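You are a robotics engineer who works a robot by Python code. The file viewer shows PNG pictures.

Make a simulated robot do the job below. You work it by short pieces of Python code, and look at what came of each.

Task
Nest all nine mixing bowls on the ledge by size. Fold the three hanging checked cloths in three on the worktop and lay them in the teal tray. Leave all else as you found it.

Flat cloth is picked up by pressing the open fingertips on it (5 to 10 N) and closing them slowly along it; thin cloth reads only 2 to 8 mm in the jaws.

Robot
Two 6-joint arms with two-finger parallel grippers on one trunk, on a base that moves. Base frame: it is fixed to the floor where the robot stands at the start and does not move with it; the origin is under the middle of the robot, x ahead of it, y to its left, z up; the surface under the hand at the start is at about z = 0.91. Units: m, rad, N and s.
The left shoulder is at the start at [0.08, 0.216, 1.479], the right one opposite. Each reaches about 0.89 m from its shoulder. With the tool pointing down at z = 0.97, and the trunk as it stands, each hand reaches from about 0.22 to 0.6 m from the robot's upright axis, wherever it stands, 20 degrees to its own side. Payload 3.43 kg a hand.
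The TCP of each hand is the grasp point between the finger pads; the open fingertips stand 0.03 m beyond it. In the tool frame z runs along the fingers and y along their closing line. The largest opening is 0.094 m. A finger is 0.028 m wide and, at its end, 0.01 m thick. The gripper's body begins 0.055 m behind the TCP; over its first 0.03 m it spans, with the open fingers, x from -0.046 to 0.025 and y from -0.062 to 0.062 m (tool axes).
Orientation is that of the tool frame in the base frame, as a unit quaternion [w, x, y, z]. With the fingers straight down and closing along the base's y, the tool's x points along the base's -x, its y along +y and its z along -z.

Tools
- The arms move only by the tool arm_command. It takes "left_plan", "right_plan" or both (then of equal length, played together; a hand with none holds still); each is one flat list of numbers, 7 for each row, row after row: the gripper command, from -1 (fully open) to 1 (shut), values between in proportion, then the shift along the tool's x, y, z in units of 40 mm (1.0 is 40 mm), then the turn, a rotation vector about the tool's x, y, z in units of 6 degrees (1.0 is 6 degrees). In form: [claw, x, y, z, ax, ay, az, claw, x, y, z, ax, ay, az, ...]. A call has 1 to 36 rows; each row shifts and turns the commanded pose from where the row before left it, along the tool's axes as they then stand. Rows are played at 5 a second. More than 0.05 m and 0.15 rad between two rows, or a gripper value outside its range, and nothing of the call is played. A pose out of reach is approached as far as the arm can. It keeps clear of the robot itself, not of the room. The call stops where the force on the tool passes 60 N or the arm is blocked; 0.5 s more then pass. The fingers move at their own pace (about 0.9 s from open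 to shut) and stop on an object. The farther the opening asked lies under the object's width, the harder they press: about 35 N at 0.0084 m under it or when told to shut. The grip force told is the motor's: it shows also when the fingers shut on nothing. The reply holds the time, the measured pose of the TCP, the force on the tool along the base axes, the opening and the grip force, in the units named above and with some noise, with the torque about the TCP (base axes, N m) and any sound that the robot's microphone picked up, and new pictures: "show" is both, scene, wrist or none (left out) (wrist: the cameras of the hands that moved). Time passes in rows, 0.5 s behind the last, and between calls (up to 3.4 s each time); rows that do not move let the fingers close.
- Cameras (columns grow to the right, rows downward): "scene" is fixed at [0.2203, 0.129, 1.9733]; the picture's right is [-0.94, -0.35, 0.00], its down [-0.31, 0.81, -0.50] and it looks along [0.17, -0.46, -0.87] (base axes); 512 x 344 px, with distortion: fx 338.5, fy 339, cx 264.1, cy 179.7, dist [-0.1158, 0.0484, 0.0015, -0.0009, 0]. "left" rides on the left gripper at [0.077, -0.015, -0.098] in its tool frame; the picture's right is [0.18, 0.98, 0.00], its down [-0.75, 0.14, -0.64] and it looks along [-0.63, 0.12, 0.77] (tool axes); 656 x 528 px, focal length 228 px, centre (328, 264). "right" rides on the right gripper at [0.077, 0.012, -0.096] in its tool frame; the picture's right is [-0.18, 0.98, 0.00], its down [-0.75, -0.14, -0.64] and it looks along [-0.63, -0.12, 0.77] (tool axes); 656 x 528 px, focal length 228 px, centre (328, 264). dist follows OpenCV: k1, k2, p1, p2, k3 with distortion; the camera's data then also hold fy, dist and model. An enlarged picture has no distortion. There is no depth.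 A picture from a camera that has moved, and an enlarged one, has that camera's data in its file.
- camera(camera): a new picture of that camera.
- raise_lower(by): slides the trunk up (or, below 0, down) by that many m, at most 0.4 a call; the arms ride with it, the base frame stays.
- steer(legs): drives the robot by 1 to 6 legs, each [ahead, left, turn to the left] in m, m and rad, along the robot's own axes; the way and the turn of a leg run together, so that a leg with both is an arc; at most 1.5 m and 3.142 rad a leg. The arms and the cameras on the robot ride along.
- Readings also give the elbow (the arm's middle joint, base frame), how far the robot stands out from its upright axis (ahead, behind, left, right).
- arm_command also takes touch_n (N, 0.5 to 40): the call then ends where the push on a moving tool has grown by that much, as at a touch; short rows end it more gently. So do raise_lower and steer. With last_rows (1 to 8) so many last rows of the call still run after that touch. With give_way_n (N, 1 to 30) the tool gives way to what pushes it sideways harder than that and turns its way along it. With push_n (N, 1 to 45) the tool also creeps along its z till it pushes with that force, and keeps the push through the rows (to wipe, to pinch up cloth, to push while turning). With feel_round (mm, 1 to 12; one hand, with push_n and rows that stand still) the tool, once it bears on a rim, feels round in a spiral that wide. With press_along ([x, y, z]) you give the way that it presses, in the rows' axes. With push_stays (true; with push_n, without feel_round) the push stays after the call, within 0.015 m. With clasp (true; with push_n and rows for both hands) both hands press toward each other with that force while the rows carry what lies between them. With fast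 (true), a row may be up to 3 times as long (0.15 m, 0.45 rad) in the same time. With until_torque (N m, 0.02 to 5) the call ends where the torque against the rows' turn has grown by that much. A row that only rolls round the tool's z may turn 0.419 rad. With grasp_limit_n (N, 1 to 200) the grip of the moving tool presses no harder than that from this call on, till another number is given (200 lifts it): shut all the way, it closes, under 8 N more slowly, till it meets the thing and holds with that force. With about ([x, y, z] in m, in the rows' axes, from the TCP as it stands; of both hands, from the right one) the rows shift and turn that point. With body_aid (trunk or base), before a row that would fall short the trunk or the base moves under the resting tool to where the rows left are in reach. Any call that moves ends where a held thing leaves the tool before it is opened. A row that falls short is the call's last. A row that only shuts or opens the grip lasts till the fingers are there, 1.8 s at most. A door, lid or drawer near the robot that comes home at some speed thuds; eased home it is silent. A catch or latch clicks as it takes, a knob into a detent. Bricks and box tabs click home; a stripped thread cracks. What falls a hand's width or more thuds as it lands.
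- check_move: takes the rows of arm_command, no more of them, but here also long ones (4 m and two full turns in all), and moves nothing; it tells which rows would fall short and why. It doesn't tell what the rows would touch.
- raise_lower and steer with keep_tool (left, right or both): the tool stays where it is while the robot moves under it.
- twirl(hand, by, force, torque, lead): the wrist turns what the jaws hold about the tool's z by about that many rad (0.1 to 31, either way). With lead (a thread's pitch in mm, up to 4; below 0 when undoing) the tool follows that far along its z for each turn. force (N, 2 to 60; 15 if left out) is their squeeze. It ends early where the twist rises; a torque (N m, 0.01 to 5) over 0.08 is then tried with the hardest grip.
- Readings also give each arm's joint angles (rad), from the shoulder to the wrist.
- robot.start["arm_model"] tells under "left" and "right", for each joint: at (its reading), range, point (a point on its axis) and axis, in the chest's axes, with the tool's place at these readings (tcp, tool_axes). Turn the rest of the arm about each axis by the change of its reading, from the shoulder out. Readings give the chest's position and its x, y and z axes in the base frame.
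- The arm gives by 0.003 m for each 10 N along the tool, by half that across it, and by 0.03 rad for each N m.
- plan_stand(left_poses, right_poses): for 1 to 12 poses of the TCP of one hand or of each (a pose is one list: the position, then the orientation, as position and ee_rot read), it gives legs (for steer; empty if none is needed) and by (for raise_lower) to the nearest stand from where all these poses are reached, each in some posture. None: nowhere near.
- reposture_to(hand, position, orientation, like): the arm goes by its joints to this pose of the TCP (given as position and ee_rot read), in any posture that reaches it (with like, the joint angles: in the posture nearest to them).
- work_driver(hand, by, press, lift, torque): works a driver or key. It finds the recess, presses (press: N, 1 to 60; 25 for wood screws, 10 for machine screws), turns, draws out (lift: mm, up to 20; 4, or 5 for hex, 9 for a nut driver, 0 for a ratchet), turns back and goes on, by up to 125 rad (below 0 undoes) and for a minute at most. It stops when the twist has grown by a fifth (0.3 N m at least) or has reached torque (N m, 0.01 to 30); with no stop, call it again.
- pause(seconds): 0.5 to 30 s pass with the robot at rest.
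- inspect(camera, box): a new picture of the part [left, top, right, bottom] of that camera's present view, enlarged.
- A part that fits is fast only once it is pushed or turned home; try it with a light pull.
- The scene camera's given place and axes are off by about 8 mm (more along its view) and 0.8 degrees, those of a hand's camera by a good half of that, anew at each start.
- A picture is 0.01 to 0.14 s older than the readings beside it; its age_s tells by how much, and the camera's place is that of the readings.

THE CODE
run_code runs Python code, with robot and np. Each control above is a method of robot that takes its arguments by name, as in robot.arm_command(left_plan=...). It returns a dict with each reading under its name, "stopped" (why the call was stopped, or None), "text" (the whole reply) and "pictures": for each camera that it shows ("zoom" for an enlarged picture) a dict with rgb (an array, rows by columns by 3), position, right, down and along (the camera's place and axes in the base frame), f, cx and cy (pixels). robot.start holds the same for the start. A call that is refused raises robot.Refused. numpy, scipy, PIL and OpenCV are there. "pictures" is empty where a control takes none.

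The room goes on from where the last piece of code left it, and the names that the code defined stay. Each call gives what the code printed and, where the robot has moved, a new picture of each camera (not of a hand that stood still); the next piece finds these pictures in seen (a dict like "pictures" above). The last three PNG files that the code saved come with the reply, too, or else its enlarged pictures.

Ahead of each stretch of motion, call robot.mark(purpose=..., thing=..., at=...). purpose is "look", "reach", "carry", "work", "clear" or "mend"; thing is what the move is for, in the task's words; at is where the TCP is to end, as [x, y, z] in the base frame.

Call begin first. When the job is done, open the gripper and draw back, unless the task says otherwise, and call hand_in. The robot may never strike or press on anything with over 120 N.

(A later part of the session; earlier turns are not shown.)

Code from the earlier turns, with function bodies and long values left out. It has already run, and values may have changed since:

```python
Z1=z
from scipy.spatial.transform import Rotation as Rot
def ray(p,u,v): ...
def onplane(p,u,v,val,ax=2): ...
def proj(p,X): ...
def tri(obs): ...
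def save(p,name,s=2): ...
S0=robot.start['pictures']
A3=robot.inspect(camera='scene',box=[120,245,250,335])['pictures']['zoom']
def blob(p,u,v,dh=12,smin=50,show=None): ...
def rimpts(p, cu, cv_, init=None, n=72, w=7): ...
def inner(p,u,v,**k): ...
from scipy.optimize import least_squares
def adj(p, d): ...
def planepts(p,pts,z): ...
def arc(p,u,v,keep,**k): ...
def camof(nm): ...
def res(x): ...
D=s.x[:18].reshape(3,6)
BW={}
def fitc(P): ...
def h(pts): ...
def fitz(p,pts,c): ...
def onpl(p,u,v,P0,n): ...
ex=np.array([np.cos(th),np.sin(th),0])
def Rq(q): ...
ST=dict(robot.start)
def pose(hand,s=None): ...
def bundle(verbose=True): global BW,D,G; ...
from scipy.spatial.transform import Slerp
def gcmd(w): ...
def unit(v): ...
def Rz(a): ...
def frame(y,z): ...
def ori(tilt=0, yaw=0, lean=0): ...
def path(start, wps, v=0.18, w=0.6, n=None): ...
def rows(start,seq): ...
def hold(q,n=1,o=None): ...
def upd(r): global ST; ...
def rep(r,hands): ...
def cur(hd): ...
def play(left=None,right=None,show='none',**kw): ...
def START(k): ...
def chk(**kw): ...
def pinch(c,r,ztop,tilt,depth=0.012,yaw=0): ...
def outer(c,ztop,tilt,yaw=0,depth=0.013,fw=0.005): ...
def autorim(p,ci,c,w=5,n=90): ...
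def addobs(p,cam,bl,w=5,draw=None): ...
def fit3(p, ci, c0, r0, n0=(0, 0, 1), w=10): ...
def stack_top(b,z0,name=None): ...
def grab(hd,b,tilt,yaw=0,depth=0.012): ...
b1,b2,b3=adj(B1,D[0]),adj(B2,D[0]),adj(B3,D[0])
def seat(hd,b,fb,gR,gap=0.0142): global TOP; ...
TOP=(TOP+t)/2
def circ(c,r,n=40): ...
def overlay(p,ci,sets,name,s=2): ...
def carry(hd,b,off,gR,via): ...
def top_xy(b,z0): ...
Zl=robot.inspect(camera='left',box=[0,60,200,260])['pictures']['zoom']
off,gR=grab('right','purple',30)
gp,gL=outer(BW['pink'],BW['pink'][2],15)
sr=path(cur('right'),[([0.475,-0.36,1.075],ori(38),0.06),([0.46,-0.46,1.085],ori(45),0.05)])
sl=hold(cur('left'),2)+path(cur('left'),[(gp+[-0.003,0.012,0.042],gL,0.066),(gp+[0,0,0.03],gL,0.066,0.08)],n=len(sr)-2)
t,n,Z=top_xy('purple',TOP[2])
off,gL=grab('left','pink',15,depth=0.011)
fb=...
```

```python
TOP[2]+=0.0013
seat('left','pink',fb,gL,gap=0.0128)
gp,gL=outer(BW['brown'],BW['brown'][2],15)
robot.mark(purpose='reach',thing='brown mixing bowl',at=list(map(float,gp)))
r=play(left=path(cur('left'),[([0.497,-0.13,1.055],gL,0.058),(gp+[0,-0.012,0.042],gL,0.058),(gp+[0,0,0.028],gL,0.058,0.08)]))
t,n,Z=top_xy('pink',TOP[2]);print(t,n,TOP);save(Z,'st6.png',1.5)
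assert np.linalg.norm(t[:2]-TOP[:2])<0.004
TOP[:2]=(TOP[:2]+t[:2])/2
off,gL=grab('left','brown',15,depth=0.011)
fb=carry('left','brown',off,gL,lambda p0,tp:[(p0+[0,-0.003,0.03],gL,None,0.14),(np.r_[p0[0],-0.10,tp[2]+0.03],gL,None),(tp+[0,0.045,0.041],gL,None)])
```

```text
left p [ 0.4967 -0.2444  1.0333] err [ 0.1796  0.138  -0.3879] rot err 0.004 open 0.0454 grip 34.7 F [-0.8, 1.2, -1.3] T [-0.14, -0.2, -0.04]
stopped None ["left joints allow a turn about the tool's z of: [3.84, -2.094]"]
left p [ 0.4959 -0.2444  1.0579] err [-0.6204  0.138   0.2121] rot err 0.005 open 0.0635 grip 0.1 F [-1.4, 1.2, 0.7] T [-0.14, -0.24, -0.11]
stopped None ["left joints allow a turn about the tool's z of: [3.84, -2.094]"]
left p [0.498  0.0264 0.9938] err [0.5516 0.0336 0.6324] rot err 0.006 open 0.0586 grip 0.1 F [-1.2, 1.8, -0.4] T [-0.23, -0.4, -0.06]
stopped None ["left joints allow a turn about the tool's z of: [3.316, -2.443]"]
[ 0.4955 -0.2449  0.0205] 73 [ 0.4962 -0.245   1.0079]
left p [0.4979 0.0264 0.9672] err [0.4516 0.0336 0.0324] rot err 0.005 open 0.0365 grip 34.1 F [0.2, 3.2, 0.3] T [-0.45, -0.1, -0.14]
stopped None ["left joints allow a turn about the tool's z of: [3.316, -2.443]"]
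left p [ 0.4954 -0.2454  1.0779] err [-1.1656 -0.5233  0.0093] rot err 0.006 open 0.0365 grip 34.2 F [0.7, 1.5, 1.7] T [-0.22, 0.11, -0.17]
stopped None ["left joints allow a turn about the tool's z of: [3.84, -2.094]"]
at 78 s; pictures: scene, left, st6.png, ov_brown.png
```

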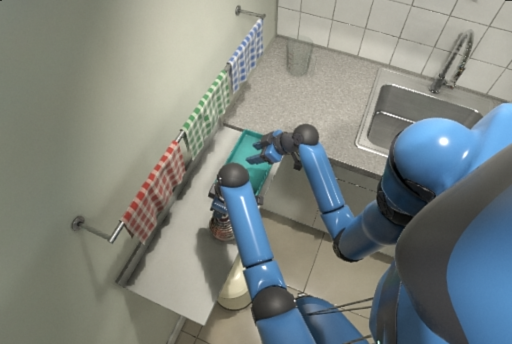

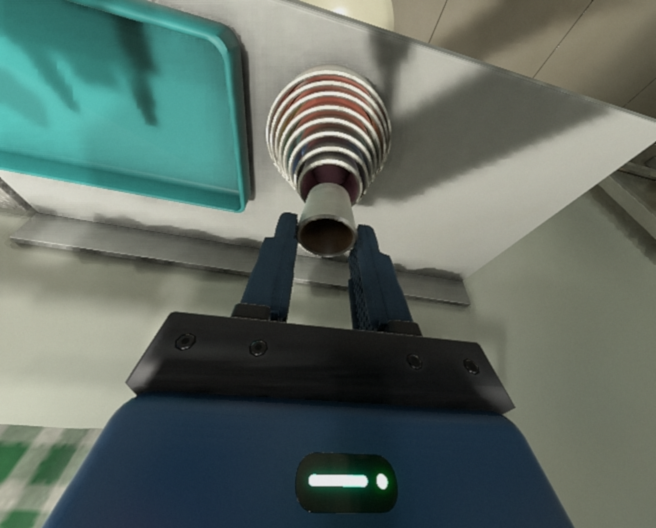

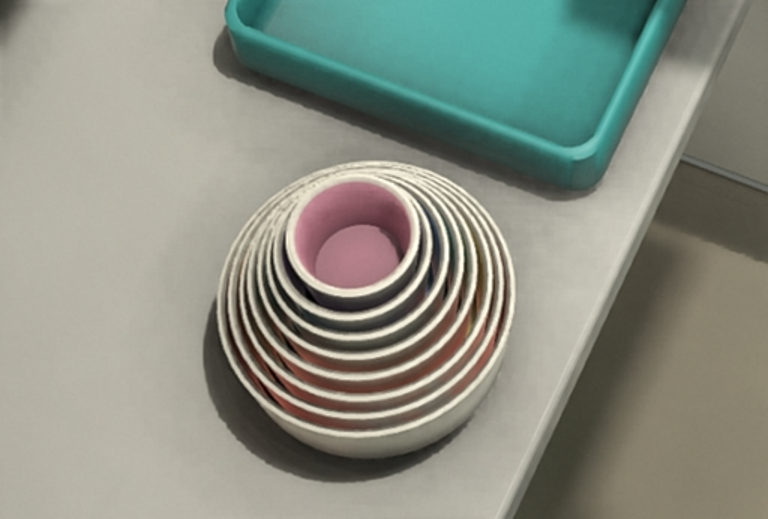

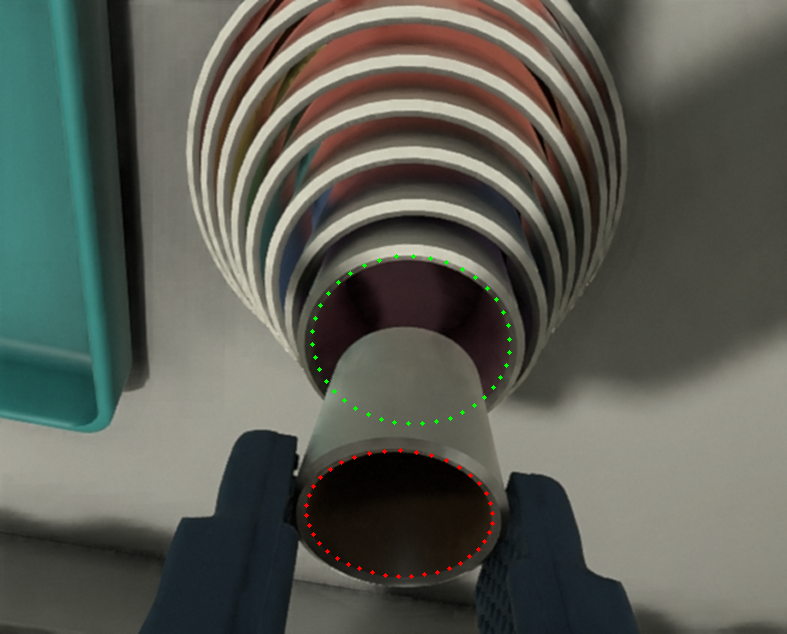

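```python
TOP[2]+=0.0005
seat('left','brown',fb,gL,gap=0.0128)
H1=robot.inspect(camera='right',box=[0,320,200,490])['pictures']['zoom']
H2=robot.inspect(camera='right',box=[480,280,656,450])['pictures']['zoom']
H3=robot.inspect(camera='left',box=[0,390,160,528])['pictures']['zoom']
save(H1,'h1.png',1.5);save(H2,'h2.png',1.5);save(H3,'h3.png',1.5)
print(r['text'])
```

```text
left p [ 0.4968 -0.2444  1.0428] err [0.2344 0.4767 0.1093] rot err 0.005 open 0.0365 grip 34.9 F [-1.1, 1.0, 0.7] T [-0.19, -0.22, 0.02]
stopped None ["left joints allow a turn about the tool's z of: [3.84, -2.094]"]
left p [ 0.4962 -0.2458  1.0667] err [-0.3656 -0.9233  0.0093] rot err 0.009 open 0.0574 grip 0.1 F [-0.1, 1.8, -0.3] T [-0.31, -0.17, -0.13]
stopped None ["left joints allow a turn about the tool's z of: [3.84, -2.094]"]
clock: 72.8
left_position: [0.498, 0.0264, 0.9938]
left_ee_rot: [0.13, 0.002, 0.992, 0.002]
left_ft_force: [-1.2, 1.8, -0.4]
left_ft_torque: [-0.23, -0.4, -0.06]
left_opening: 0.0586
left_finger_force: 0.1
left_joint angles: [-0.48, 0.173, 0.0, 1.717, -0.124, -1.66, 0.45]
left_elbow: [0.167, 0.17, 1.128]
right_position: [0.4611, -0.4603, 1.0855]
right_ee_rot: [0.382, -0.003, 0.924, 0.0]
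right_ft_force: [1.9, -0.7, -0.1]
right_ft_torque: [0.03, 0.17, -0.03]
right_opening: 0.0506
right_finger_force: 0.1
right_joint angles: [0.805, 0.012, 0.0, 2.039, 0.539, -1.466, -0.703]
right_elbow: [0.109, -0.246, 1.117]
left joints allow a turn about the tool's z of: [3.316, -2.443]
trunk travel left (down, up): [-0.81, 0.03]
robot x, y, heading: [-0.0006, -0.0015, 0.004]
stands out: [0.53, 0.33, 0.31, 0.51]
chest position: [0.0002, -0.0002, 1.4784]
chest axes: [[1.0, 0.0, -0.0002], [0.0, 1.0, 0.0001], [0.0002, -0.0001, 1.0]]
at 81 s; pictures: scene, left, h1.png, h2.png, h3.png
```

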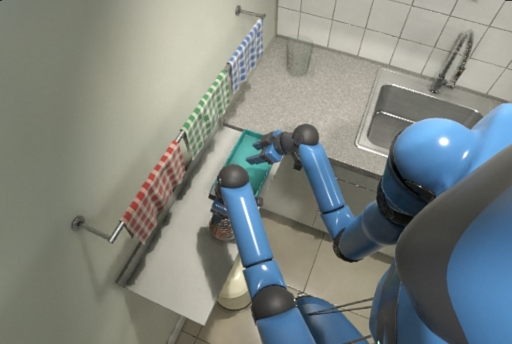

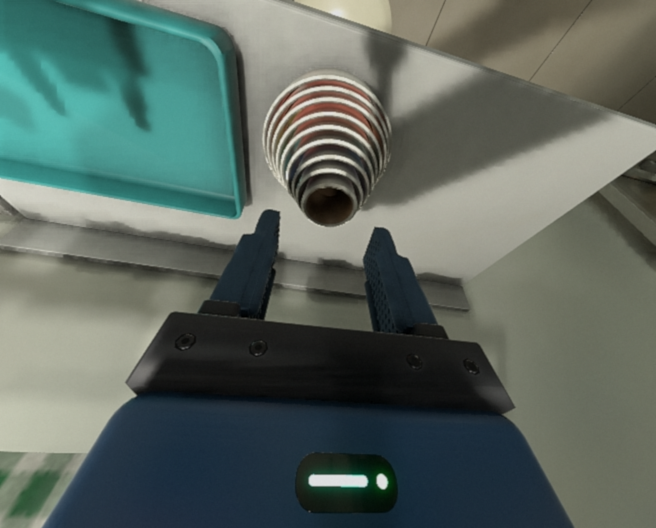

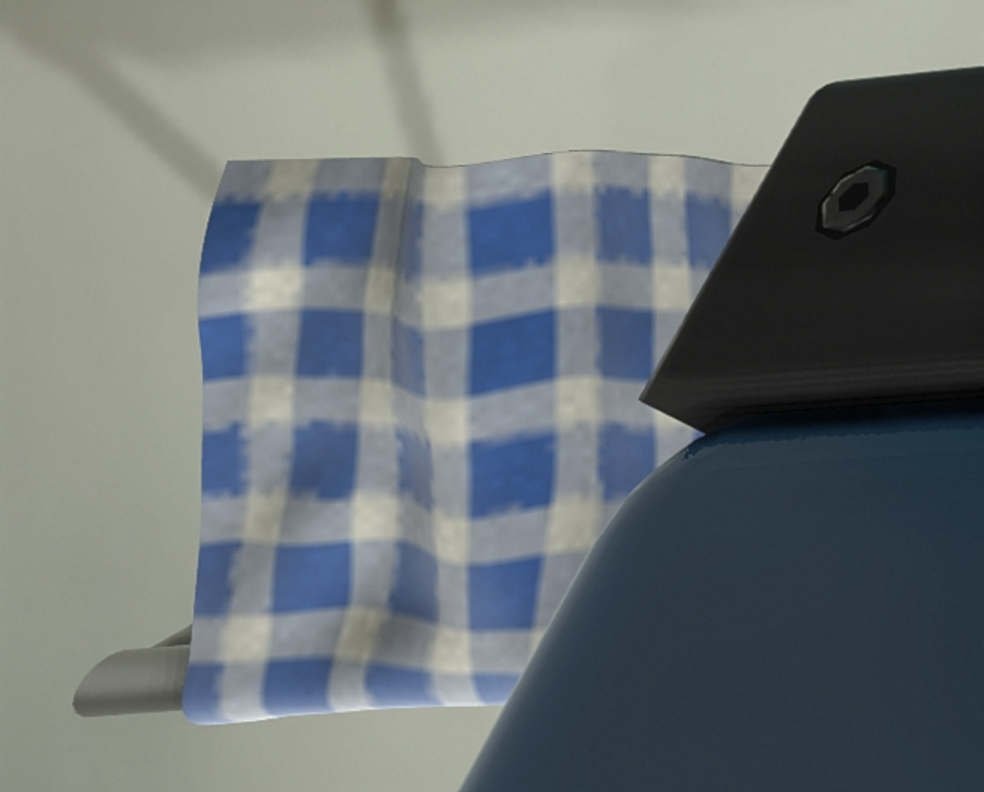

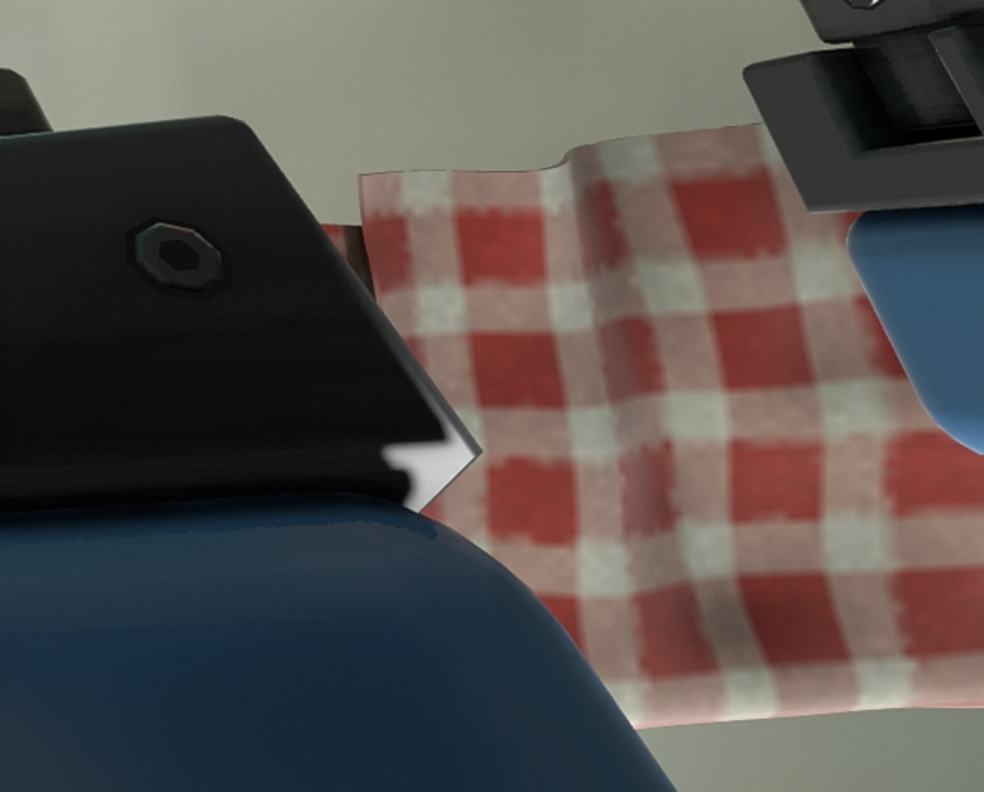

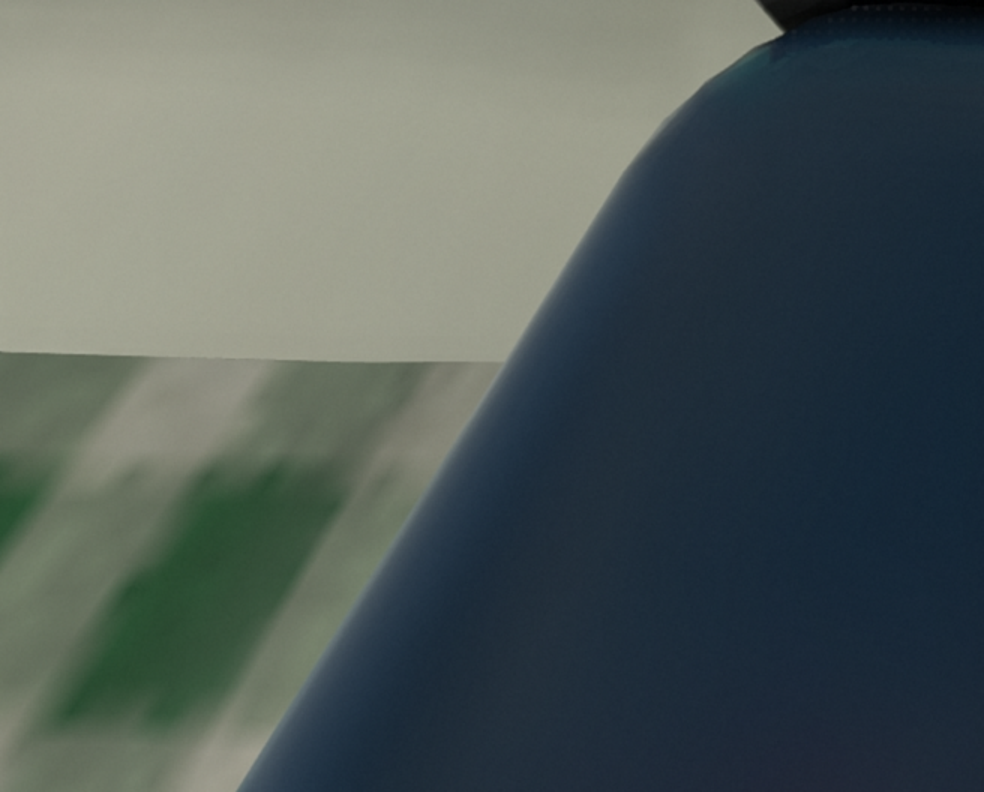

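```python
def h15(q): return (np.array(q,float)+0.5)/1.5-0.5
h1,h2=adj(H1,D[2]),adj(H2,D[2])
print('red far corner',tri([(h2,*h15([359,175])),(b1,*h([801,235]))]))
print('blue far corner',tri([(h1,*h15([227,160])),(b3,*h([468,350]))]))
print('rail end',tri([(h1,*h15([85,695])),(b3,*h([478,101]))]))
RL=np.array([0.6297,-0.0005,1.288])
print('red back hem',onpl(h2,*h15([340,224]),RL+ex*0.008,ex))
print('red hem on plane',[onpl(h2,*h15(q),RL-ex*0.008,ex) for q in([359,175],[540,170],[600,142],[760,124])])
print('blue hem',[onpl(h1,*h15(q),RL-ex*0.008,ex) for q in([227,160],[415,157],[440,166],[590,150],[770,166])])
for nm,p,qs in(('red',b1,[[572,625],[610,570],[642,515],[642,465],[688,428],[725,370],[733,320],[778,290],[801,235]]),('green',b2,[[353,665],[415,575],[420,538],[465,490],[500,435],[512,395],[545,372],[575,318]]),('blue',b3,[[292,595],[320,562],[328,530],[365,513],[385,455],[425,428],[430,380],[468,350]])):
    print(nm,[np.round(onplane(p,*h(q),1.152)[:2],3).tolist() for q in qs])
AM=robot.start['arm_model']
def fk(hd,q):
    m=AM[hd];Rm=np.eye(3);t=np.zeros(3);pts=[]
    for i in range(7):
        pt=np.array(m['point'][i]);pts.append(Rm@pt+t);a=np.array(m['axis'][i])
        if np.linalg.norm(a)<.5: continue
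        Ri=Rot.from_rotvec(a/np.linalg.norm(a)*(q[i]-m['at'][i])).as_matrix()
        t=t+Rm@(pt-Ri@pt);Rm=Rm@Ri
    return Rm@np.array(m['tcp'])+t,Rm@np.array(m['tool_axes']).T,pts
for hd in('left','right'):
    p,Rm,pts=fk(hd,ST[hd+'_joint angles']);print(p+ST['chest position']-pose(hd)[0],Rot.from_matrix(Rm.T@pose(hd)[1]).magnitude())
IDX=[0,1,3,4,5,6]
def ik(hd,p,Rm,base,q0):
    # base: x,y,heading(deg),chest z
    B=Rz(base[2]);pc=B.T@(np.array(p)-[base[0],base[1],base[3]]);Rc=B.T@Rm
    rg=np.array(AM[hd]['range'])[IDX]
    def full(x): q=np.zeros(7);q[IDX]=x;return q
    def f(x):
        a,b,_=fk(hd,full(x));return np.r_[(a-pc)*5,Rot.from_matrix(b.T@Rc).as_rotvec()]
    s=least_squares(f,np.clip(np.array(q0)[IDX],rg[:,0]+1e-3,rg[:,1]-1e-3),bounds=(rg[:,0],rg[:,1]),xtol=1e-5,ftol=1e-6,max_nfev=40)
    q=full(s.x);pts=[B@a+[base[0],base[1],base[3]] for a in fk(hd,q)[2]]
    return q,np.linalg.norm(s.fun),float(np.min(np.minimum(s.x-rg[:,0],rg[:,1]-s.x))),pts
```

```text
red far corner (array([ 0.6127, -0.2759,  1.1591]), [8.702669565207693e-05, 8.702669565206162e-05])
blue far corner (array([ 0.5889, -0.8477,  1.1442]), [0.004267786417754005, 0.0042677864177542305])
rail end (array([ 0.5952, -0.8963,  1.2803]), [0.0006893711130520869, 0.0006893711130523165])
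red back hem [ 0.6262 -0.2737  1.1734]
red hem on plane [array([ 0.61  , -0.2777,  1.1585]), array([ 0.6117, -0.2386,  1.1617]), array([ 0.6123, -0.2247,  1.1569]), array([ 0.6137, -0.1905,  1.1567])]
blue hem [array([ 0.5866, -0.8364,  1.1421]), array([ 0.5888, -0.7824,  1.1467]), array([ 0.5891, -0.7754,  1.1497]), array([ 0.5909, -0.7333,  1.1498]), array([ 0.593 , -0.6844,  1.1586])]
red [[0.619, -0.043], [0.616, -0.074], [0.616, -0.105], [0.629, -0.129], [0.618, -0.155], [0.616, -0.191], [0.626, -0.219], [0.612, -0.244], [0.616, -0.279]]
green [[0.613, -0.322], [0.607, -0.381], [0.615, -0.403], [0.606, -0.438], [0.604, -0.478], [0.61, -0.505], [0.6, -0.525], [0.6, -0.566]]
blue [[0.605, -0.614], [0.6, -0.643], [0.605, -0.668], [0.59, -0.688], [0.597, -0.738], [0.583, -0.767], [0.595, -0.808], [0.582, -0.842]]
[-0.0005 -0.0004  0.0009] 0.002047832950190267
[-0.0007 -0.0001 -0.    ] 0.001116165792924715
at 81 s; pictures: none, as the robot has not moved
```

```python
F1=robot.inspect(camera='scene',box=[200,150,440,344])['pictures']['zoom'];save(F1,'g1.png',2)
f1=adj(F1,D[0])
P0=robot.plan_stand(left_poses=[[0.46,-0.95,0.94,0,0,1,0],[0.46,-0.70,0.94,0,0,1,0]],right_poses=[[0.24,-0.95,0.94,0,0,1,0],[0.24,-0.70,0.94,0,0,1,0]])
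print(P0['text'])
```

```text
legs: None
by: None
at 81 s; pictures: scene, g1.png
```

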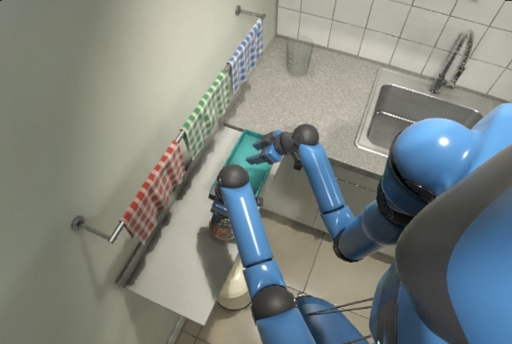

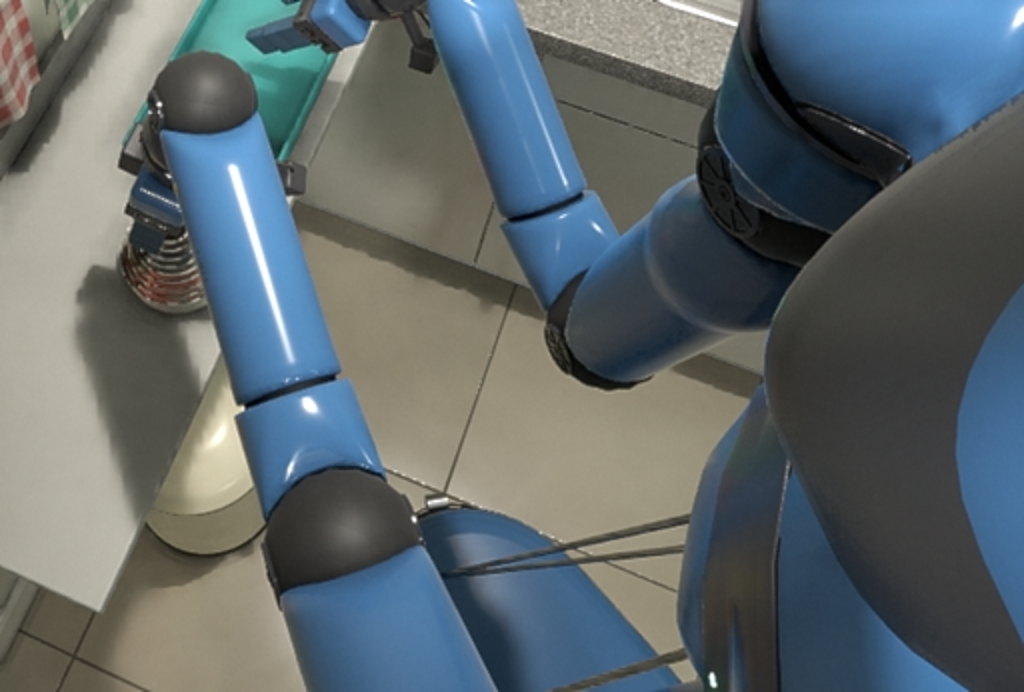

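```python
s0=adj(S0['scene'],D[0]);z1=adj(Z1,D[0]);a3=adj(A3,D[0])
print('cabinet bottom edge',[onplane(f1,*h(q),0.10) for q in([300,203],[500,280],[760,372])])
print('bin foot',[onplane(a3,*h(q),0.0) for q in([760,420],[870,483],[1020,415])],'pedal',[onplane(z1,*q,0.03) for q in([358,280],[350,302])])
for z in(0.15,0.25): print('base',z,[onplane(s0,*q,z)[:2] for q in([274,340],[283,310],[305,294],[330,302],[366,340])])
print('rail clearance check')
QL=np.array([0,0.3,0,1.6,0,-1.6,1.57]);QR=np.array([0,0.3,0,1.6,0,-1.6,-1.57])
def cl(hd,pitch,head=0,inw=0):
    # closing axis in the vertical plane through 'head'; pitch: fingers above (+) or below (-) the level; camera on the outer side; inw: fingers toward the other hand
    sg=1 if hd=='left' else -1
    a=np.radians(pitch);z=np.array([np.cos(a),0,np.sin(a)]);x=np.array([0,sg,0.])
    y=np.cross(z,x);i=np.radians(inw)
    z2=np.cos(i)*z-np.sin(i)*x
    return Rz(head)@frame(y,z2)
def ev(base,poses,vb=False):
    worst=9;out=[]
    for nm,hd,tip,Rm in poses:
        p=np.array(tip)-0.03*Rm[:,2];best=None
        for q0 in ([QL if hd=='left' else QR]+[np.array([0,0.3,0,1.6,a,b,c]) for a,b,c in((0,0.5,1.57 if hd=='left' else -1.57),)]):
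            q,e,m,pts=ik(hd,p,Rm,base,q0)
            sc=m if e<0.003 else -e
            if best is None or sc>best[0]: best=(sc,q,pts)
            if sc>0: break
        out.append(best[0])
        if vb: print(nm,hd,'%.2f'%best[0],np.round(best[1],2),'elb',np.round(best[2][3],2),'wr',np.round(best[2][5],2))
    return np.round(out,2)
ev((0,0,0,1.478),[('red','left',(0.625,-0.06,1.17),cl('left',35,0,10)),('red','right',(0.62,-0.262,1.17),cl('right',35,0,25)),('pull','left',(0.40,-0.06,1.30),cl('left',-30,0,10)),('pull','right',(0.40,-0.262,1.30),cl('right',-30,0,15))],True)
```

```text
cabinet bottom edge [array([ 0.5482, -0.717 ,  0.1   ]), array([ 0.1696, -0.6976,  0.1   ]), array([-0.2816, -0.6883,  0.1   ])]
bin foot [array([ 0.5989, -0.126 ,  0.    ]), array([ 0.501 , -0.1127,  0.    ]), array([ 0.4112, -0.1985,  0.    ])] pedal [array([ 0.3639, -0.2647,  0.03  ]), array([ 0.3647, -0.1822,  0.03  ])]
base 0.15 [array([ 0.2274, -0.0316]), array([ 0.232 , -0.1855]), array([ 0.1482, -0.3027]), array([ 0.0113, -0.3069]), array([-0.2119, -0.1849])]
base 0.25 [array([ 0.2273, -0.023 ]), array([ 0.2316, -0.1684]), array([ 0.1524, -0.2793]), array([ 0.023 , -0.2832]), array([-0.188 , -0.1678])]
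rail clearance check
red left 0.83 [-0.58  0.24  0.    1.14  0.4   0.87 -2.18] elb [0.18 0.15 1.13] wr [ 0.44 -0.02  1.04]
red right 0.92 [ 0.38  0.13  0.    1.32 -0.85  1.09 -0.79] elb [ 0.16 -0.25  1.12] wr [ 0.45 -0.36  1.05]
pull left 0.01 [-1.1   0.22  0.    2.55  2.36  1.84  1.97] elb [0.13 0.11 1.13] wr [ 0.2  -0.02  1.42]
pull right -0.34 [ 0.83  0.11  0.    2.57  1.2  -1.91 -1.78] elb [ 0.13 -0.27  1.12] wr [ 0.25 -0.4   1.39]
at 81 s; pictures: none, as the robot has not moved
```

```python
def boxpts(x0,x1,y0,y1,z0,z1,n=5):
    g=np.stack(np.meshgrid(np.linspace(x0,x1,n),np.linspace(y0,y1,n),np.linspace(z0,z1,n)),-1).reshape(-1,3);return g
def cyl(r,z0,z1):
    t=np.linspace(0,2*np.pi,12,endpoint=False);return np.array([[r*np.cos(a),r*np.sin(a),z] for a in t for z in np.linspace(z0,z1,5)])
BODY=np.vstack([boxpts(-.046,.025,-.062,.062,-.085,-.055,7),boxpts(-.048,.03,-.056,.056,-.14,-.085,7),boxpts(.06,.10,-.033,.033,-.125,-.08,3),cyl(.042,-.245,-.14)])
def fingers(o): return np.vstack([boxpts(-.014,.014,s*o/2,s*(o/2+.01),.01,.03,3) for s in(1,-1)]+[boxpts(-.014,.014,s*o/2,s*(o/2+.02),-.055,.01,3) for s in(1,-1)])
def obst(X):
    d={}
    rr=np.linalg.norm(X[:,:2]-[0.497,-0.246],axis=1);dd=[]
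    for k in range(9): dd.append(np.hypot(np.maximum(rr-(0.056-0.0045*k),0),np.maximum(X[:,2]-(0.946+0.009*k),0)))
    d['stack']=np.min(dd,0)
    d['jug']=np.hypot(np.maximum(np.linalg.norm(X[:,:2]-[0.485,-1.075],axis=1)-0.085,0),np.maximum(X[:,2]-1.10,0))
    d['wall']=(np.array([0.696,-0.665,0])-X)@ex
    Y=X-[0.6325,0,1.281];d['rail']=np.hypot(Y@ex,Y[:,2])-0.009+np.maximum(X[:,1]-0.02,0)
    def bx(lo,hi): return np.linalg.norm(np.maximum(np.maximum(np.array(lo)-X,X-np.array(hi)),0),axis=1)
    d['ledge']=bx([0.41,-0.65,0.85],[0.72,0.07,0.908]);d['tray']=bx([0.43,-0.65,0.9],[0.605,-0.32,0.938]);d['top']=bx([-0.8,-1.3,0.86],[0.7,-0.64,0.91])
    return d
def clear(p,Rm,o,pts=None):
    d=obst(np.vstack([BODY,fingers(o)])@Rm.T+p);c={k:v.min() for k,v in d.items()}
    if pts is not None:
        A=np.array([pts[3]+(pts[5]-pts[3])*t for t in np.linspace(0,1,8)]+[pts[1]+(pts[3]-pts[1])*t for t in np.linspace(0.3,1,5)])
        for k,v in obst(A).items(): c['arm-'+k]=v.min()-0.052
    return c
def hem_pose(hd,hem,beta,inw,o=0.028,depth=0.015,gap=0.0015,back=0,head=-2.4):
    Rm=cl(hd,beta,head,inw);b=np.radians(beta)
    u=Rz(head)@[np.cos(b),0,np.sin(b)];n=Rz(head)@[-np.sin(b),0,np.cos(b)]
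    tip=np.array(hem)+u*(depth-back)+n*(o/2-gap)
    return tip-0.03*Rm[:,2],Rm
for beta in(30,35,40):
    for inw in(20,25,30):
        print(beta,inw,[round(clear(*hem_pose('right',(0.612,-0.264,1.159),beta,inw,back=bk),0.028)['stack'],3) for bk in(0,0.02,0.04)])
def foldposes(cx,yB,hd0):
    L=[]
    for hd,sg in(('left',1),('right',-1)):
        x=cx+sg*0.105
        L+=[('hang',hd,(x,yB-0.02,1.17),cl(hd,-45,hd0,10)),('far',hd,(x,yB-0.23,0.94),cl(hd,-55,hd0,5)),('f1',hd,(x,yB-0.09,0.92),cl(hd,-60,hd0,5)),('pB',hd,(x,yB-0.01,0.91),cl(hd,-90,hd0,0)),('f2',hd,(x,yB-0.16,0.925),cl(hd,-90,hd0,0))]
    return L
for base in[(0,-0.28,-65,1.478),(0,-0.28,-65,1.40),(0,-0.28,-55,1.40),(0,-0.28,-45,1.40),(0,-0.28,-65,1.35),(0,-0.28,-45,1.35)]:
    print(base,ev(base,foldposes(0.31,-0.67,-92.4)))
```

```text
30 20 [np.float64(0.024), np.float64(0.018), np.float64(0.015)]
30 25 [np.float64(0.032), np.float64(0.026), np.float64(0.021)]
30 30 [np.float64(0.044), np.float64(0.036), np.float64(0.028)]
35 20 [np.float64(0.015), np.float64(0.007), np.float64(0.002)]
35 25 [np.float64(0.027), np.float64(0.019), np.float64(0.011)]
35 30 [np.float64(0.041), np.float64(0.031), np.float64(0.022)]
40 20 [np.float64(0.014), np.float64(0.002), np.float64(0.0)]
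40 25 [np.float64(0.026), np.float64(0.017), np.float64(0.008)]
40 30 [np.float64(0.04), np.float64(0.03), np.float64(0.021)]
(0, -0.28, -65, 1.478) [ 0.2   0.12  0.08 -0.28 -0.25  0.13  0.83  0.64  0.28  0.39]
(0, -0.28, -65, 1.4) [ 0.01  0.07  0.06 -0.26 -0.28 -0.04  0.61  0.42  0.05  0.16]
(0, -0.28, -55, 1.4) [ 0.07  0.08 -0.5  -0.27 -0.26 -0.08  0.57  0.39  0.01  0.08]
(0, -0.28, -45, 1.4) [ 0.13  0.15 -0.5  -0.27 -0.29 -0.12  0.54  0.38 -0.01  0.03]
(0, -0.28, -65, 1.35) [-0.08  0.06  0.06 -0.26 -0.27 -0.13  0.48  0.29 -0.1   0.02]
(0, -0.28, -45, 1.35) [ 0.03  0.08 -0.51 -0.26 -0.28 -0.21  0.4   0.23 -0.15 -0.12]
at 81 s; pictures: none, as the robot has not moved
```

```python
def solve(hd,p,Rm,base):
    best=None;sg=-1 if hd=='left' else 1
    for a,b,c in((0,-1.5,sg*1.57),(1.3,-1,0),(-1.3,-1,0),(2.4,-1,-sg*1),(-2.4,-1,-sg*1),(2.4,-1,sg*2),(-2.4,-1,sg*2)):
        q,e,m,pts=ik(hd,p,Rm,base,[0,0.3,0,1.5,a,b,c])
        if q[5]>0: continue
        sc=m if e<0.003 else -e
        if best is None or sc>best[0]: best=(sc,q,pts)
        if sc>0: break
    return best or (-9,q,pts)
def ev(base,poses,vb=False):
    out=[]
    for nm,hd,tip,Rm in poses:
        p=np.array(tip)-0.03*Rm[:,2];best=solve(hd,p,Rm,base);out.append(best[0])
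        if vb:
            c=clear(p,Rm,0.03,best[2]);k=min(c,key=c.get);ka=min([a for a in c if a.startswith('arm')],key=c.get)
            print(nm,hd,'%.2f'%best[0],np.round(best[1],2),'elb',np.round(best[2][3],2),'wr',np.round(best[2][5],2),k,'%.3f'%c[k],ka,'%.3f'%c[ka])
    return np.round(out,2)
for base in[(0,-0.28,-75,1.478),(0,-0.28,-65,1.478),(0,-0.28,-65,1.43),(0,-0.28,-55,1.43),(0,-0.28,-45,1.43)]:
    print(base,ev(base,foldposes(0.31,-0.67,-92.4)))
ev((0,-0.28,-65,1.43),foldposes(0.31,-0.67,-92.4),True)
def railposes(yl,yr,xl,xr,il=10,ir=10,hl=-2.4):
    return [('r','left',(xl+.005,yl,1.175),cl('left',38,hl,il)),('r','right',(xr+.005,yr,1.175),cl('right',38,hl,ir))]
for hd_ in(0,-15,-30,-45):
    base=(0,-0.28,hd_,1.43);print(base)
    ev(base,railposes(-0.335,-0.55,0.61,0.6)+railposes(-0.62,-0.832,0.6,0.588)+[('tray','left',(0.52,-0.38,0.93),cl('left',-75,-2.4,0)),('tray','right',(0.515,-0.59,0.93),cl('right',-75,-2.4,0))],True)
```

```text
(0, -0.28, -75, 1.478) [0.14 0.83 0.7  0.27 0.47 0.19 0.9  0.69 0.33 0.52]
(0, -0.28, -65, 1.478) [0.2  0.82 0.75 0.31 0.45 0.13 0.83 0.64 0.28 0.39]
(0, -0.28, -65, 1.43) [0.08 0.87 0.61 0.16 0.44 0.02 0.7  0.51 0.14 0.24]
(0, -0.28, -55, 1.43) [ 0.14  0.73  0.66  0.22 -0.03 -0.03  0.65  0.48  0.1   0.17]
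(0, -0.28, -45, 1.43) [ 0.2  -0.05  0.73  0.3  -0.17 -0.06  0.63  0.47  0.08  0.12]
hang left 0.08 [ 0.28  0.3   0.    2.23  0.7  -1.93 -1.94] elb [ 0.32 -0.37  1.09] wr [ 0.46 -0.53  1.33] rail 0.054 arm-rail 0.096
far left 0.87 [-0.04  0.58  0.    1.06  0.36 -1.13 -2.11] elb [ 0.32 -0.47  1.15] wr [ 0.44 -0.77  1.13] top 0.015 arm-tray 0.150
f1 left 0.61 [ 0.07  0.23  0.    1.57  0.35 -1.4  -2.13] elb [ 0.29 -0.37  1.09] wr [ 0.44 -0.64  1.12] top 0.000 arm-tray 0.125
pB left 0.16 [-0.02  0.3   0.    1.54 -0.   -1.84 -2.03] elb [ 0.29 -0.39  1.09] wr [ 0.42 -0.68  1.15] tray 0.000 arm-tray 0.146
f2 left 0.44 [-0.12  0.78  0.    0.79 -0.   -1.57 -1.93] elb [ 0.32 -0.53  1.2 ] wr [ 0.42 -0.83  1.16] top 0.015 arm-jug 0.128
hang right 0.02 [-0.89  0.27  0.    2.27 -0.79 -1.99 -0.81] elb [-0.03 -0.48  1.09] wr [ 0.17 -0.52  1.33] arm-top 0.193 arm-top 0.193
far right 0.70 [-0.39  0.35  0.    1.43 -0.41 -1.31 -0.72] elb [-0.04 -0.55  1.1 ] wr [ 0.19 -0.76  1.13] top 0.015 arm-top 0.151
f1 right 0.51 [-0.62  0.14  0.    1.69 -0.42 -1.5  -0.54] elb [-0.09 -0.49  1.08] wr [ 0.19 -0.64  1.12] top 0.000 arm-top 0.151
pB right 0.14 [-0.56  0.24  0.    1.63  0.   -1.87 -0.53] elb [-0.06 -0.51  1.09] wr [ 0.2  -0.68  1.15] top 0.000 arm-top 0.158
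f2 right 0.24 [-0.32  0.53  0.    1.24  0.   -1.76 -0.77] elb [-0.01 -0.6   1.14] wr [ 0.2  -0.83  1.16] top 0.015 arm-top 0.177
(0, -0.28, 0, 1.43)
r left 0.07 [-0.56  0.18  0.    1.35 -2.79 -0.74  0.99] elb [ 0.17 -0.12  1.08] wr [ 0.43 -0.29  1.03] arm-stack 0.003 arm-stack 0.003
r right 0.22 [ 0.25 -0.01  0.    1.58  2.64 -0.76  2.09] elb [ 0.11 -0.5   1.07] wr [ 0.42 -0.58  1.03] tray 0.040 arm-tray 0.043
r left -0.17 [-0.97  0.9   0.    0.22 -2.57 -1.17  0.78] elb [ 0.25 -0.32  1.23] wr [ 0.41 -0.54  1.06] tray 0.039 arm-tray 0.074
r right 0.47 [ 0.84  0.44  0.    0.98  2.34 -1.25  2.53] elb [ 0.2  -0.63  1.12] wr [ 0.41 -0.87  1.03] jug 0.037 arm-top 0.071
tray left 0.39 [-0.69  0.4   0.    1.43 -0.16 -1.62 -0.95] elb [ 0.22 -0.18  1.11] wr [ 0.46 -0.38  1.16] tray 0.000 arm-stack 0.115
tray right 0.32 [ 0.24  0.11  0.    1.84  0.05 -1.69 -1.76] elb [ 0.15 -0.51  1.07] wr [ 0.45 -0.59  1.16] tray 0.000 arm-rail 0.136
(0, -0.28, -15, 1.43)
r left 0.10 [-0.31  0.01  0.    1.56 -2.76 -0.71  0.95] elb [ 0.17 -0.11  1.07] wr [ 0.43 -0.29  1.03] arm-stack 0.003 arm-stack 0.003
r right 0.14 [-0.08  0.15  0.    1.4   2.72 -0.75  1.98] elb [ 0.11 -0.53  1.08] wr [ 0.42 -0.58  1.03] tray 0.040 arm-tray 0.043
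r left -0.01 [-0.76  0.85  0.    0.22 -2.54 -1.35  0.77] elb [ 0.29 -0.35  1.22] wr [ 0.42 -0.57  1.03] tray 0.039 arm-tray 0.045
r right 0.45 [ 0.48  0.57  0.    0.75  2.41 -1.25  2.39] elb [ 0.19 -0.66  1.15] wr [ 0.41 -0.87  1.03] jug 0.037 arm-top 0.071
tray left 0.31 [-0.46  0.24  0.    1.67 -0.16 -1.7  -0.93] elb [ 0.22 -0.17  1.09] wr [ 0.46 -0.38  1.16] tray 0.000 arm-stack 0.108
tray right 0.37 [-0.08  0.26  0.    1.64  0.04 -1.64 -1.7 ] elb [ 0.15 -0.53  1.09] wr [ 0.45 -0.59  1.16] tray 0.000 arm-rail 0.136
(0, -0.28, -30, 1.43)
r left 0.07 [-0.01 -0.15  0.    1.73 -2.79 -0.69  0.99] elb [ 0.16 -0.12  1.07] wr [ 0.43 -0.29  1.03] arm-stack 0.003 arm-stack 0.003
r right 0.10 [-0.36  0.33  0.    1.14  2.76 -0.81  1.92] elb [ 0.11 -0.53  1.1 ] wr [ 0.42 -0.58  1.03] tray 0.040 arm-tray 0.043
r left 0.41 [-0.53  0.47  0.    0.93 -2.46 -1.11  0.53] elb [ 0.27 -0.3   1.12] wr [ 0.42 -0.57  1.03] tray 0.039 arm-tray 0.043
r right -0.05 [ 0.15  0.86  0.    0.22  2.49 -1.36  2.18] elb [ 0.2  -0.69  1.22] wr [ 0.4  -0.86  1.04] jug 0.037 arm-top 0.079
tray left 0.26 [-0.19  0.08  0.    1.88 -0.16 -1.75 -0.95] elb [ 0.23 -0.18  1.07] wr [ 0.46 -0.38  1.16] tray 0.000 arm-stack 0.105
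tray right 0.45 [-0.36  0.42  0.    1.39  0.03 -1.56 -1.69] elb [ 0.14 -0.54  1.12] wr [ 0.45 -0.59  1.16] tray 0.000 arm-rail 0.136
(0, -0.28, -45, 1.43)
r left -0.02 [ 0.33 -0.29  0.    1.86 -2.86 -0.68  1.1 ] elb [ 0.15 -0.15  1.07] wr [ 0.43 -0.29  1.03] arm-stack 0.009 arm-stack 0.009
r right 0.07 [-0.6   0.57  0.    0.76  2.79 -0.95  1.87] elb [ 0.13 -0.53  1.14] wr [ 0.42 -0.58  1.03] tray 0.040 arm-tray 0.043
r left 0.45 [-0.28  0.26  0.    1.25 -2.41 -1.03  0.45] elb [ 0.27 -0.3   1.09] wr [ 0.42 -0.57  1.03] tray 0.039 arm-tray 0.043
r right -0.22 [-0.15  0.91  0.    0.22  2.49 -1.18  2.18] elb [ 0.15 -0.67  1.24] wr [ 0.37 -0.83  1.07] jug 0.037 arm-top 0.107
tray left 0.25 [ 0.13 -0.07  0.    2.05 -0.15 -1.76 -1.  ] elb [ 0.22 -0.19  1.07] wr [ 0.46 -0.38  1.16] tray 0.000 arm-stack 0.107
tray right 0.58 [-0.61  0.62  0.    1.08  0.04 -1.43 -1.71] elb [ 0.14 -0.53  1.16] wr [ 0.45 -0.59  1.16] tray 0.000 arm-rail 0.136
at 81 s; pictures: none, as the robot has not moved
```

```python
def basenow():
    c=ST['chest position'];ax=ST['chest axes'][0]
    return (c[0],c[1],np.degrees(np.arctan2(ax[1],ax[0])),c[2])
def sim(hd,seq,base=None,q0=None,every=1,vb=True):
    base=base or basenow();q=np.array(ST[hd+'_joint angles'] if q0 is None else q0);mn={};worst=9;mj=0;me=0
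    for i,(p,Rm,o) in enumerate(seq):
        q2,e,m,pts=ik(hd,p,Rm,base,q);c=clear(p,Rm,o,pts);k=min(c,key=c.get)
        for a in c: mn[a]=min(mn.get(a,9),c[a])
        worst=min(worst,m);mj=max(mj,np.abs(q2-q).max());me=max(me,e)
        if vb and (i%every==0 or i==len(seq)-1): print(i,'tip',np.round(p+0.03*Rm[:,2],3),'q',np.round(q2[IDX],2),'e %.3f m %.2f'%(e,m),k,'%.3f'%c[k])
        q=q2
    print(hd,len(seq),'rows; margin %.2f step %.2f err %.3f'%(worst,mj,me),{a:round(float(v),3) for a,v in mn.items() if v<0.05},'q end',np.round(q[IDX],2))
    return q
HL=np.array([0.618,-0.060,1.150]);HR=np.array([0.612,-0.262,1.159])
pl,Rl=hem_pose('left',HL,38,3,back=0.04);pr,Rr=hem_pose('right',HR,35,28,back=0.035)
def mid(Ra,Rb,t): return Slerp([0,1],Rot.from_matrix([Ra,Rb]))(t).as_matrix()
cL,cR=cur('left'),cur('right')
sl=path(cL,[([0.505,-0.20,1.10],mid(cL[1],Rl,0.15),None),([0.53,-0.10,1.125],mid(cL[1],Rl,0.55),0.035),(pl,Rl,0.028)],w=0.68)
sr=path(cR,[([0.51,-0.41,1.12],mid(cR[1],Rr,0.45),None),([0.545,-0.32,1.145],mid(cR[1],Rr,0.88),0.03),(pr,Rr,0.028)],n=len(sl))
ql=sim('left',sl,every=2);qr=sim('right',sr,every=2)
chk(left=sl,right=sr)
```

```text
0 tip [ 0.507 -0.235  1.046] q [-0.91  0.72  1.09 -0.27 -1.66  0.85] e 0.000 m 0.35 stack 0.022
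2 tip [ 0.518 -0.197  1.073] q [-0.95  0.65  1.23 -0.52 -1.72  0.71] e 0.000 m 0.28 stack 0.040
4 tip [ 0.53  -0.162  1.088] q [-0.98  0.57  1.31 -0.76 -1.7   0.57] e 0.000 m 0.31 stack 0.063
6 tip [ 0.54  -0.129  1.102] q [-0.99  0.48  1.38 -0.99 -1.62  0.47] e 0.000 m 0.39 stack 0.089
8 tip [ 0.551 -0.102  1.114] q [-0.99  0.39  1.41 -1.21 -1.5   0.41] e 0.000 m 0.51 stack 0.093
10 tip [ 0.56  -0.084  1.122] q [-0.97  0.31  1.38 -1.44 -1.36  0.43] e 0.000 m 0.65 stack 0.093
12 tip [ 0.569 -0.072  1.129] q [-0.93  0.25  1.32 -1.7  -1.23  0.5 ] e 0.000 m 0.78 stack 0.084
14 tip [ 0.578 -0.063  1.136] q [-0.85  0.22  1.23 -2.01 -1.13  0.63] e 0.000 m 0.85 stack 0.088
16 tip [ 0.585 -0.058  1.141] q [-0.75  0.22  1.11 -2.38 -1.09  0.81] e 0.000 m 0.49 arm-ledge 0.064
18 tip [ 0.591 -0.059  1.144] q [-0.66  0.25  1.   -2.66 -1.12  0.94] e 0.000 m 0.20 ledge 0.035
left 19 rows; margin 0.20 step 0.19 err 0.000 {'stack': 0.022, 'ledge': 0.035, 'arm-ledge': 0.04} q end [-0.66  0.25  1.   -2.66 -1.12  0.94]
0 tip [ 0.486 -0.459  1.067] q [ 0.8  -0.01  2.05  0.54 -1.41 -0.75] e 0.000 m 0.52 tray 0.117
2 tip [ 0.503 -0.452  1.081] q [ 0.76 -0.08  2.07  0.59 -1.17 -0.94] e 0.000 m 0.50 tray 0.123
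4 tip [ 0.517 -0.441  1.094] q [ 0.72 -0.14  2.05  0.69 -0.94 -1.19] e 0.000 m 0.51 tray 0.117
6 tip [ 0.53  -0.426  1.107] q [ 0.68 -0.18  2.    0.89 -0.73 -1.54] e 0.000 m 0.56 tray 0.102
8 tip [ 0.542 -0.409  1.12 ] q [ 0.65 -0.19  1.93  1.24 -0.6  -2.04] e 0.000 m 0.64 tray 0.096
10 tip [ 0.55  -0.389  1.133] q [ 0.62 -0.18  1.84  1.66 -0.6  -2.61] e 0.000 m 0.39 stack 0.095
12 tip [ 0.557 -0.364  1.146] q [ 0.59 -0.15  1.76  1.9  -0.71 -3.  ] e 0.031 m 0.00 stack 0.077
14 tip [ 0.564 -0.334  1.155] q [ 0.58 -0.12  1.79  1.8  -0.81 -3.  ] e 0.197 m 0.00 stack 0.058
16 tip [ 0.575 -0.298  1.159] q [ 0.53 -0.09  1.83  1.68 -0.87 -3.  ] e 0.371 m 0.00 stack 0.036
18 tip [ 0.588 -0.261  1.158] q [ 0.44 -0.06  1.86  1.56 -0.86 -3.  ] e 0.503 m 0.00 stack 0.018
right 19 rows; margin 0.00 step 0.29 err 0.503 {'stack': 0.018} q end [ 0.44 -0.06  1.86  1.56 -0.86 -3.  ]
right hand would fall short: row 13, 14, 15, 16, 17, 18, 19 (row 13: joint 6 at its end (1 is at the shoulder); short by 0.003 m and 0.035 rad; another posture of the arm reaches the last pose; with body_aid the robot looks for a place from which the rows are in reach)
at 81 s; pictures: scene
```

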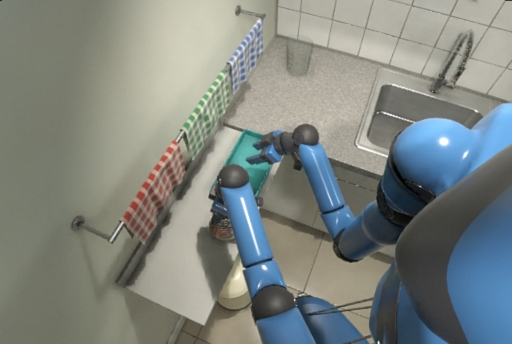

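```python
FLIP=np.diag([-1.,-1,1]);cl0=cl
def cl(hd,pitch,head=0,inw=0):
    Rm=cl0(hd,pitch,head,inw)
    return Rm@FLIP if hd=='right' else Rm
for beta in(30,35):
    for inw in(10,15,20,25):
        print(beta,inw,[round(float(clear(*hem_pose('right',HR,beta,inw,back=bk),0.028)['stack']),3) for bk in(0,0.02,0.035)])
pr,Rr=hem_pose('right',HR,33,22,back=0.03)
sr=path(cR,[([0.505,-0.41,1.13],mid(cR[1],Rr,0.45),None),([0.545,-0.32,1.155],mid(cR[1],Rr,0.88),0.03),(pr,Rr,0.028)],n=len(sl))
qr=sim('right',sr,every=2)
chk(left=sl,right=sr)
```

```text
30 10 [0.025, 0.015, 0.012]
30 15 [0.026, 0.018, 0.017]
30 20 [0.033, 0.027, 0.024]
30 25 [0.04, 0.035, 0.033]
35 10 [0.015, 0.003, 0.0]
35 15 [0.018, 0.008, 0.006]
35 20 [0.029, 0.021, 0.016]
35 25 [0.028, 0.019, 0.018]
0 tip [ 0.486 -0.457  1.068] q [ 0.81  0.02  2.03  0.58 -1.47 -0.69] e 0.000 m 0.53 tray 0.118
2 tip [ 0.498 -0.444  1.083] q [ 0.85  0.05  1.98  0.76 -1.49 -0.62] e 0.000 m 0.52 tray 0.127
4 tip [ 0.51  -0.429  1.098] q [ 0.86  0.06  1.93  0.94 -1.47 -0.55] e 0.000 m 0.54 tray 0.136
6 tip [ 0.522 -0.412  1.112] q [ 0.86  0.06  1.88  1.1  -1.43 -0.5 ] e 0.000 m 0.57 tray 0.130
8 tip [ 0.533 -0.394  1.125] q [ 0.84  0.05  1.82  1.27 -1.38 -0.47] e 0.000 m 0.63 tray 0.122
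10 tip [ 0.543 -0.375  1.138] q [ 0.81  0.04  1.76  1.44 -1.31 -0.45] e 0.000 m 0.70 tray 0.119
12 tip [ 0.552 -0.353  1.151] q [ 0.75  0.01  1.71  1.62 -1.22 -0.46] e 0.000 m 0.78 stack 0.105
14 tip [ 0.562 -0.327  1.161] q [ 0.66 -0.01  1.65  1.82 -1.13 -0.51] e 0.000 m 0.88 stack 0.068
16 tip [ 0.576 -0.296  1.166] q [ 0.52 -0.02  1.56  2.07 -1.03 -0.64] e 0.000 m 0.79 stack 0.044
18 tip [ 0.593 -0.261  1.161] q [ 0.37  0.    1.45  2.33 -0.98 -0.82] e 0.000 m 0.53 stack 0.024
right 19 rows; margin 0.52 step 0.17 err 0.000 {'stack': 0.024} q end [ 0.37  0.    1.45  2.33 -0.98 -0.82]
every row is in reach
at 81 s; pictures: scene
```

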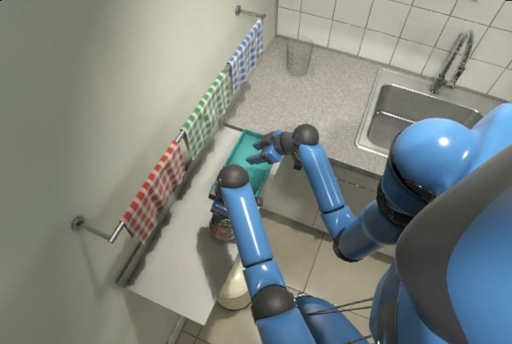

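```python
robot.mark(purpose='reach',thing='red checked cloth',at=list(map(float,pr)))
r=play(left=sl,right=sr)
ZL=robot.inspect(camera='left',box=[190,110,480,340])['pictures']['zoom']
ZRr=robot.inspect(camera='right',box=[190,110,480,340])['pictures']['zoom']
ZS=robot.inspect(camera='scene',box=[105,150,235,260])['pictures']['zoom']
save(ZL,'k1.png',1.5);save(ZRr,'k2.png',1.5);save(ZS,'k3.png',2)
```

```text
left p [ 0.5681 -0.056   1.1247] err [ 0.9935  0.2955 -1.3141] rot err 0.007 open 0.0285 grip 0.1 F [0.8, -0.6, -0.2] T [0.17, -0.73, 0.07]
right p [ 0.5703 -0.2722  1.1453] err [ 1.4492 -0.7604 -0.8644] rot err 0.006 open 0.0285 grip 0.1 F [0.2, -1.3, -1.0] T [0.03, -0.1, -0.02]
stopped None ["left joints allow a turn about the tool's z of: [3.84, -1.92]", "right joints allow a turn about the tool's z of: [3.84, -2.094]"]
at 86 s; pictures: scene, right, left, k1.png, k2.png, k3.png
```

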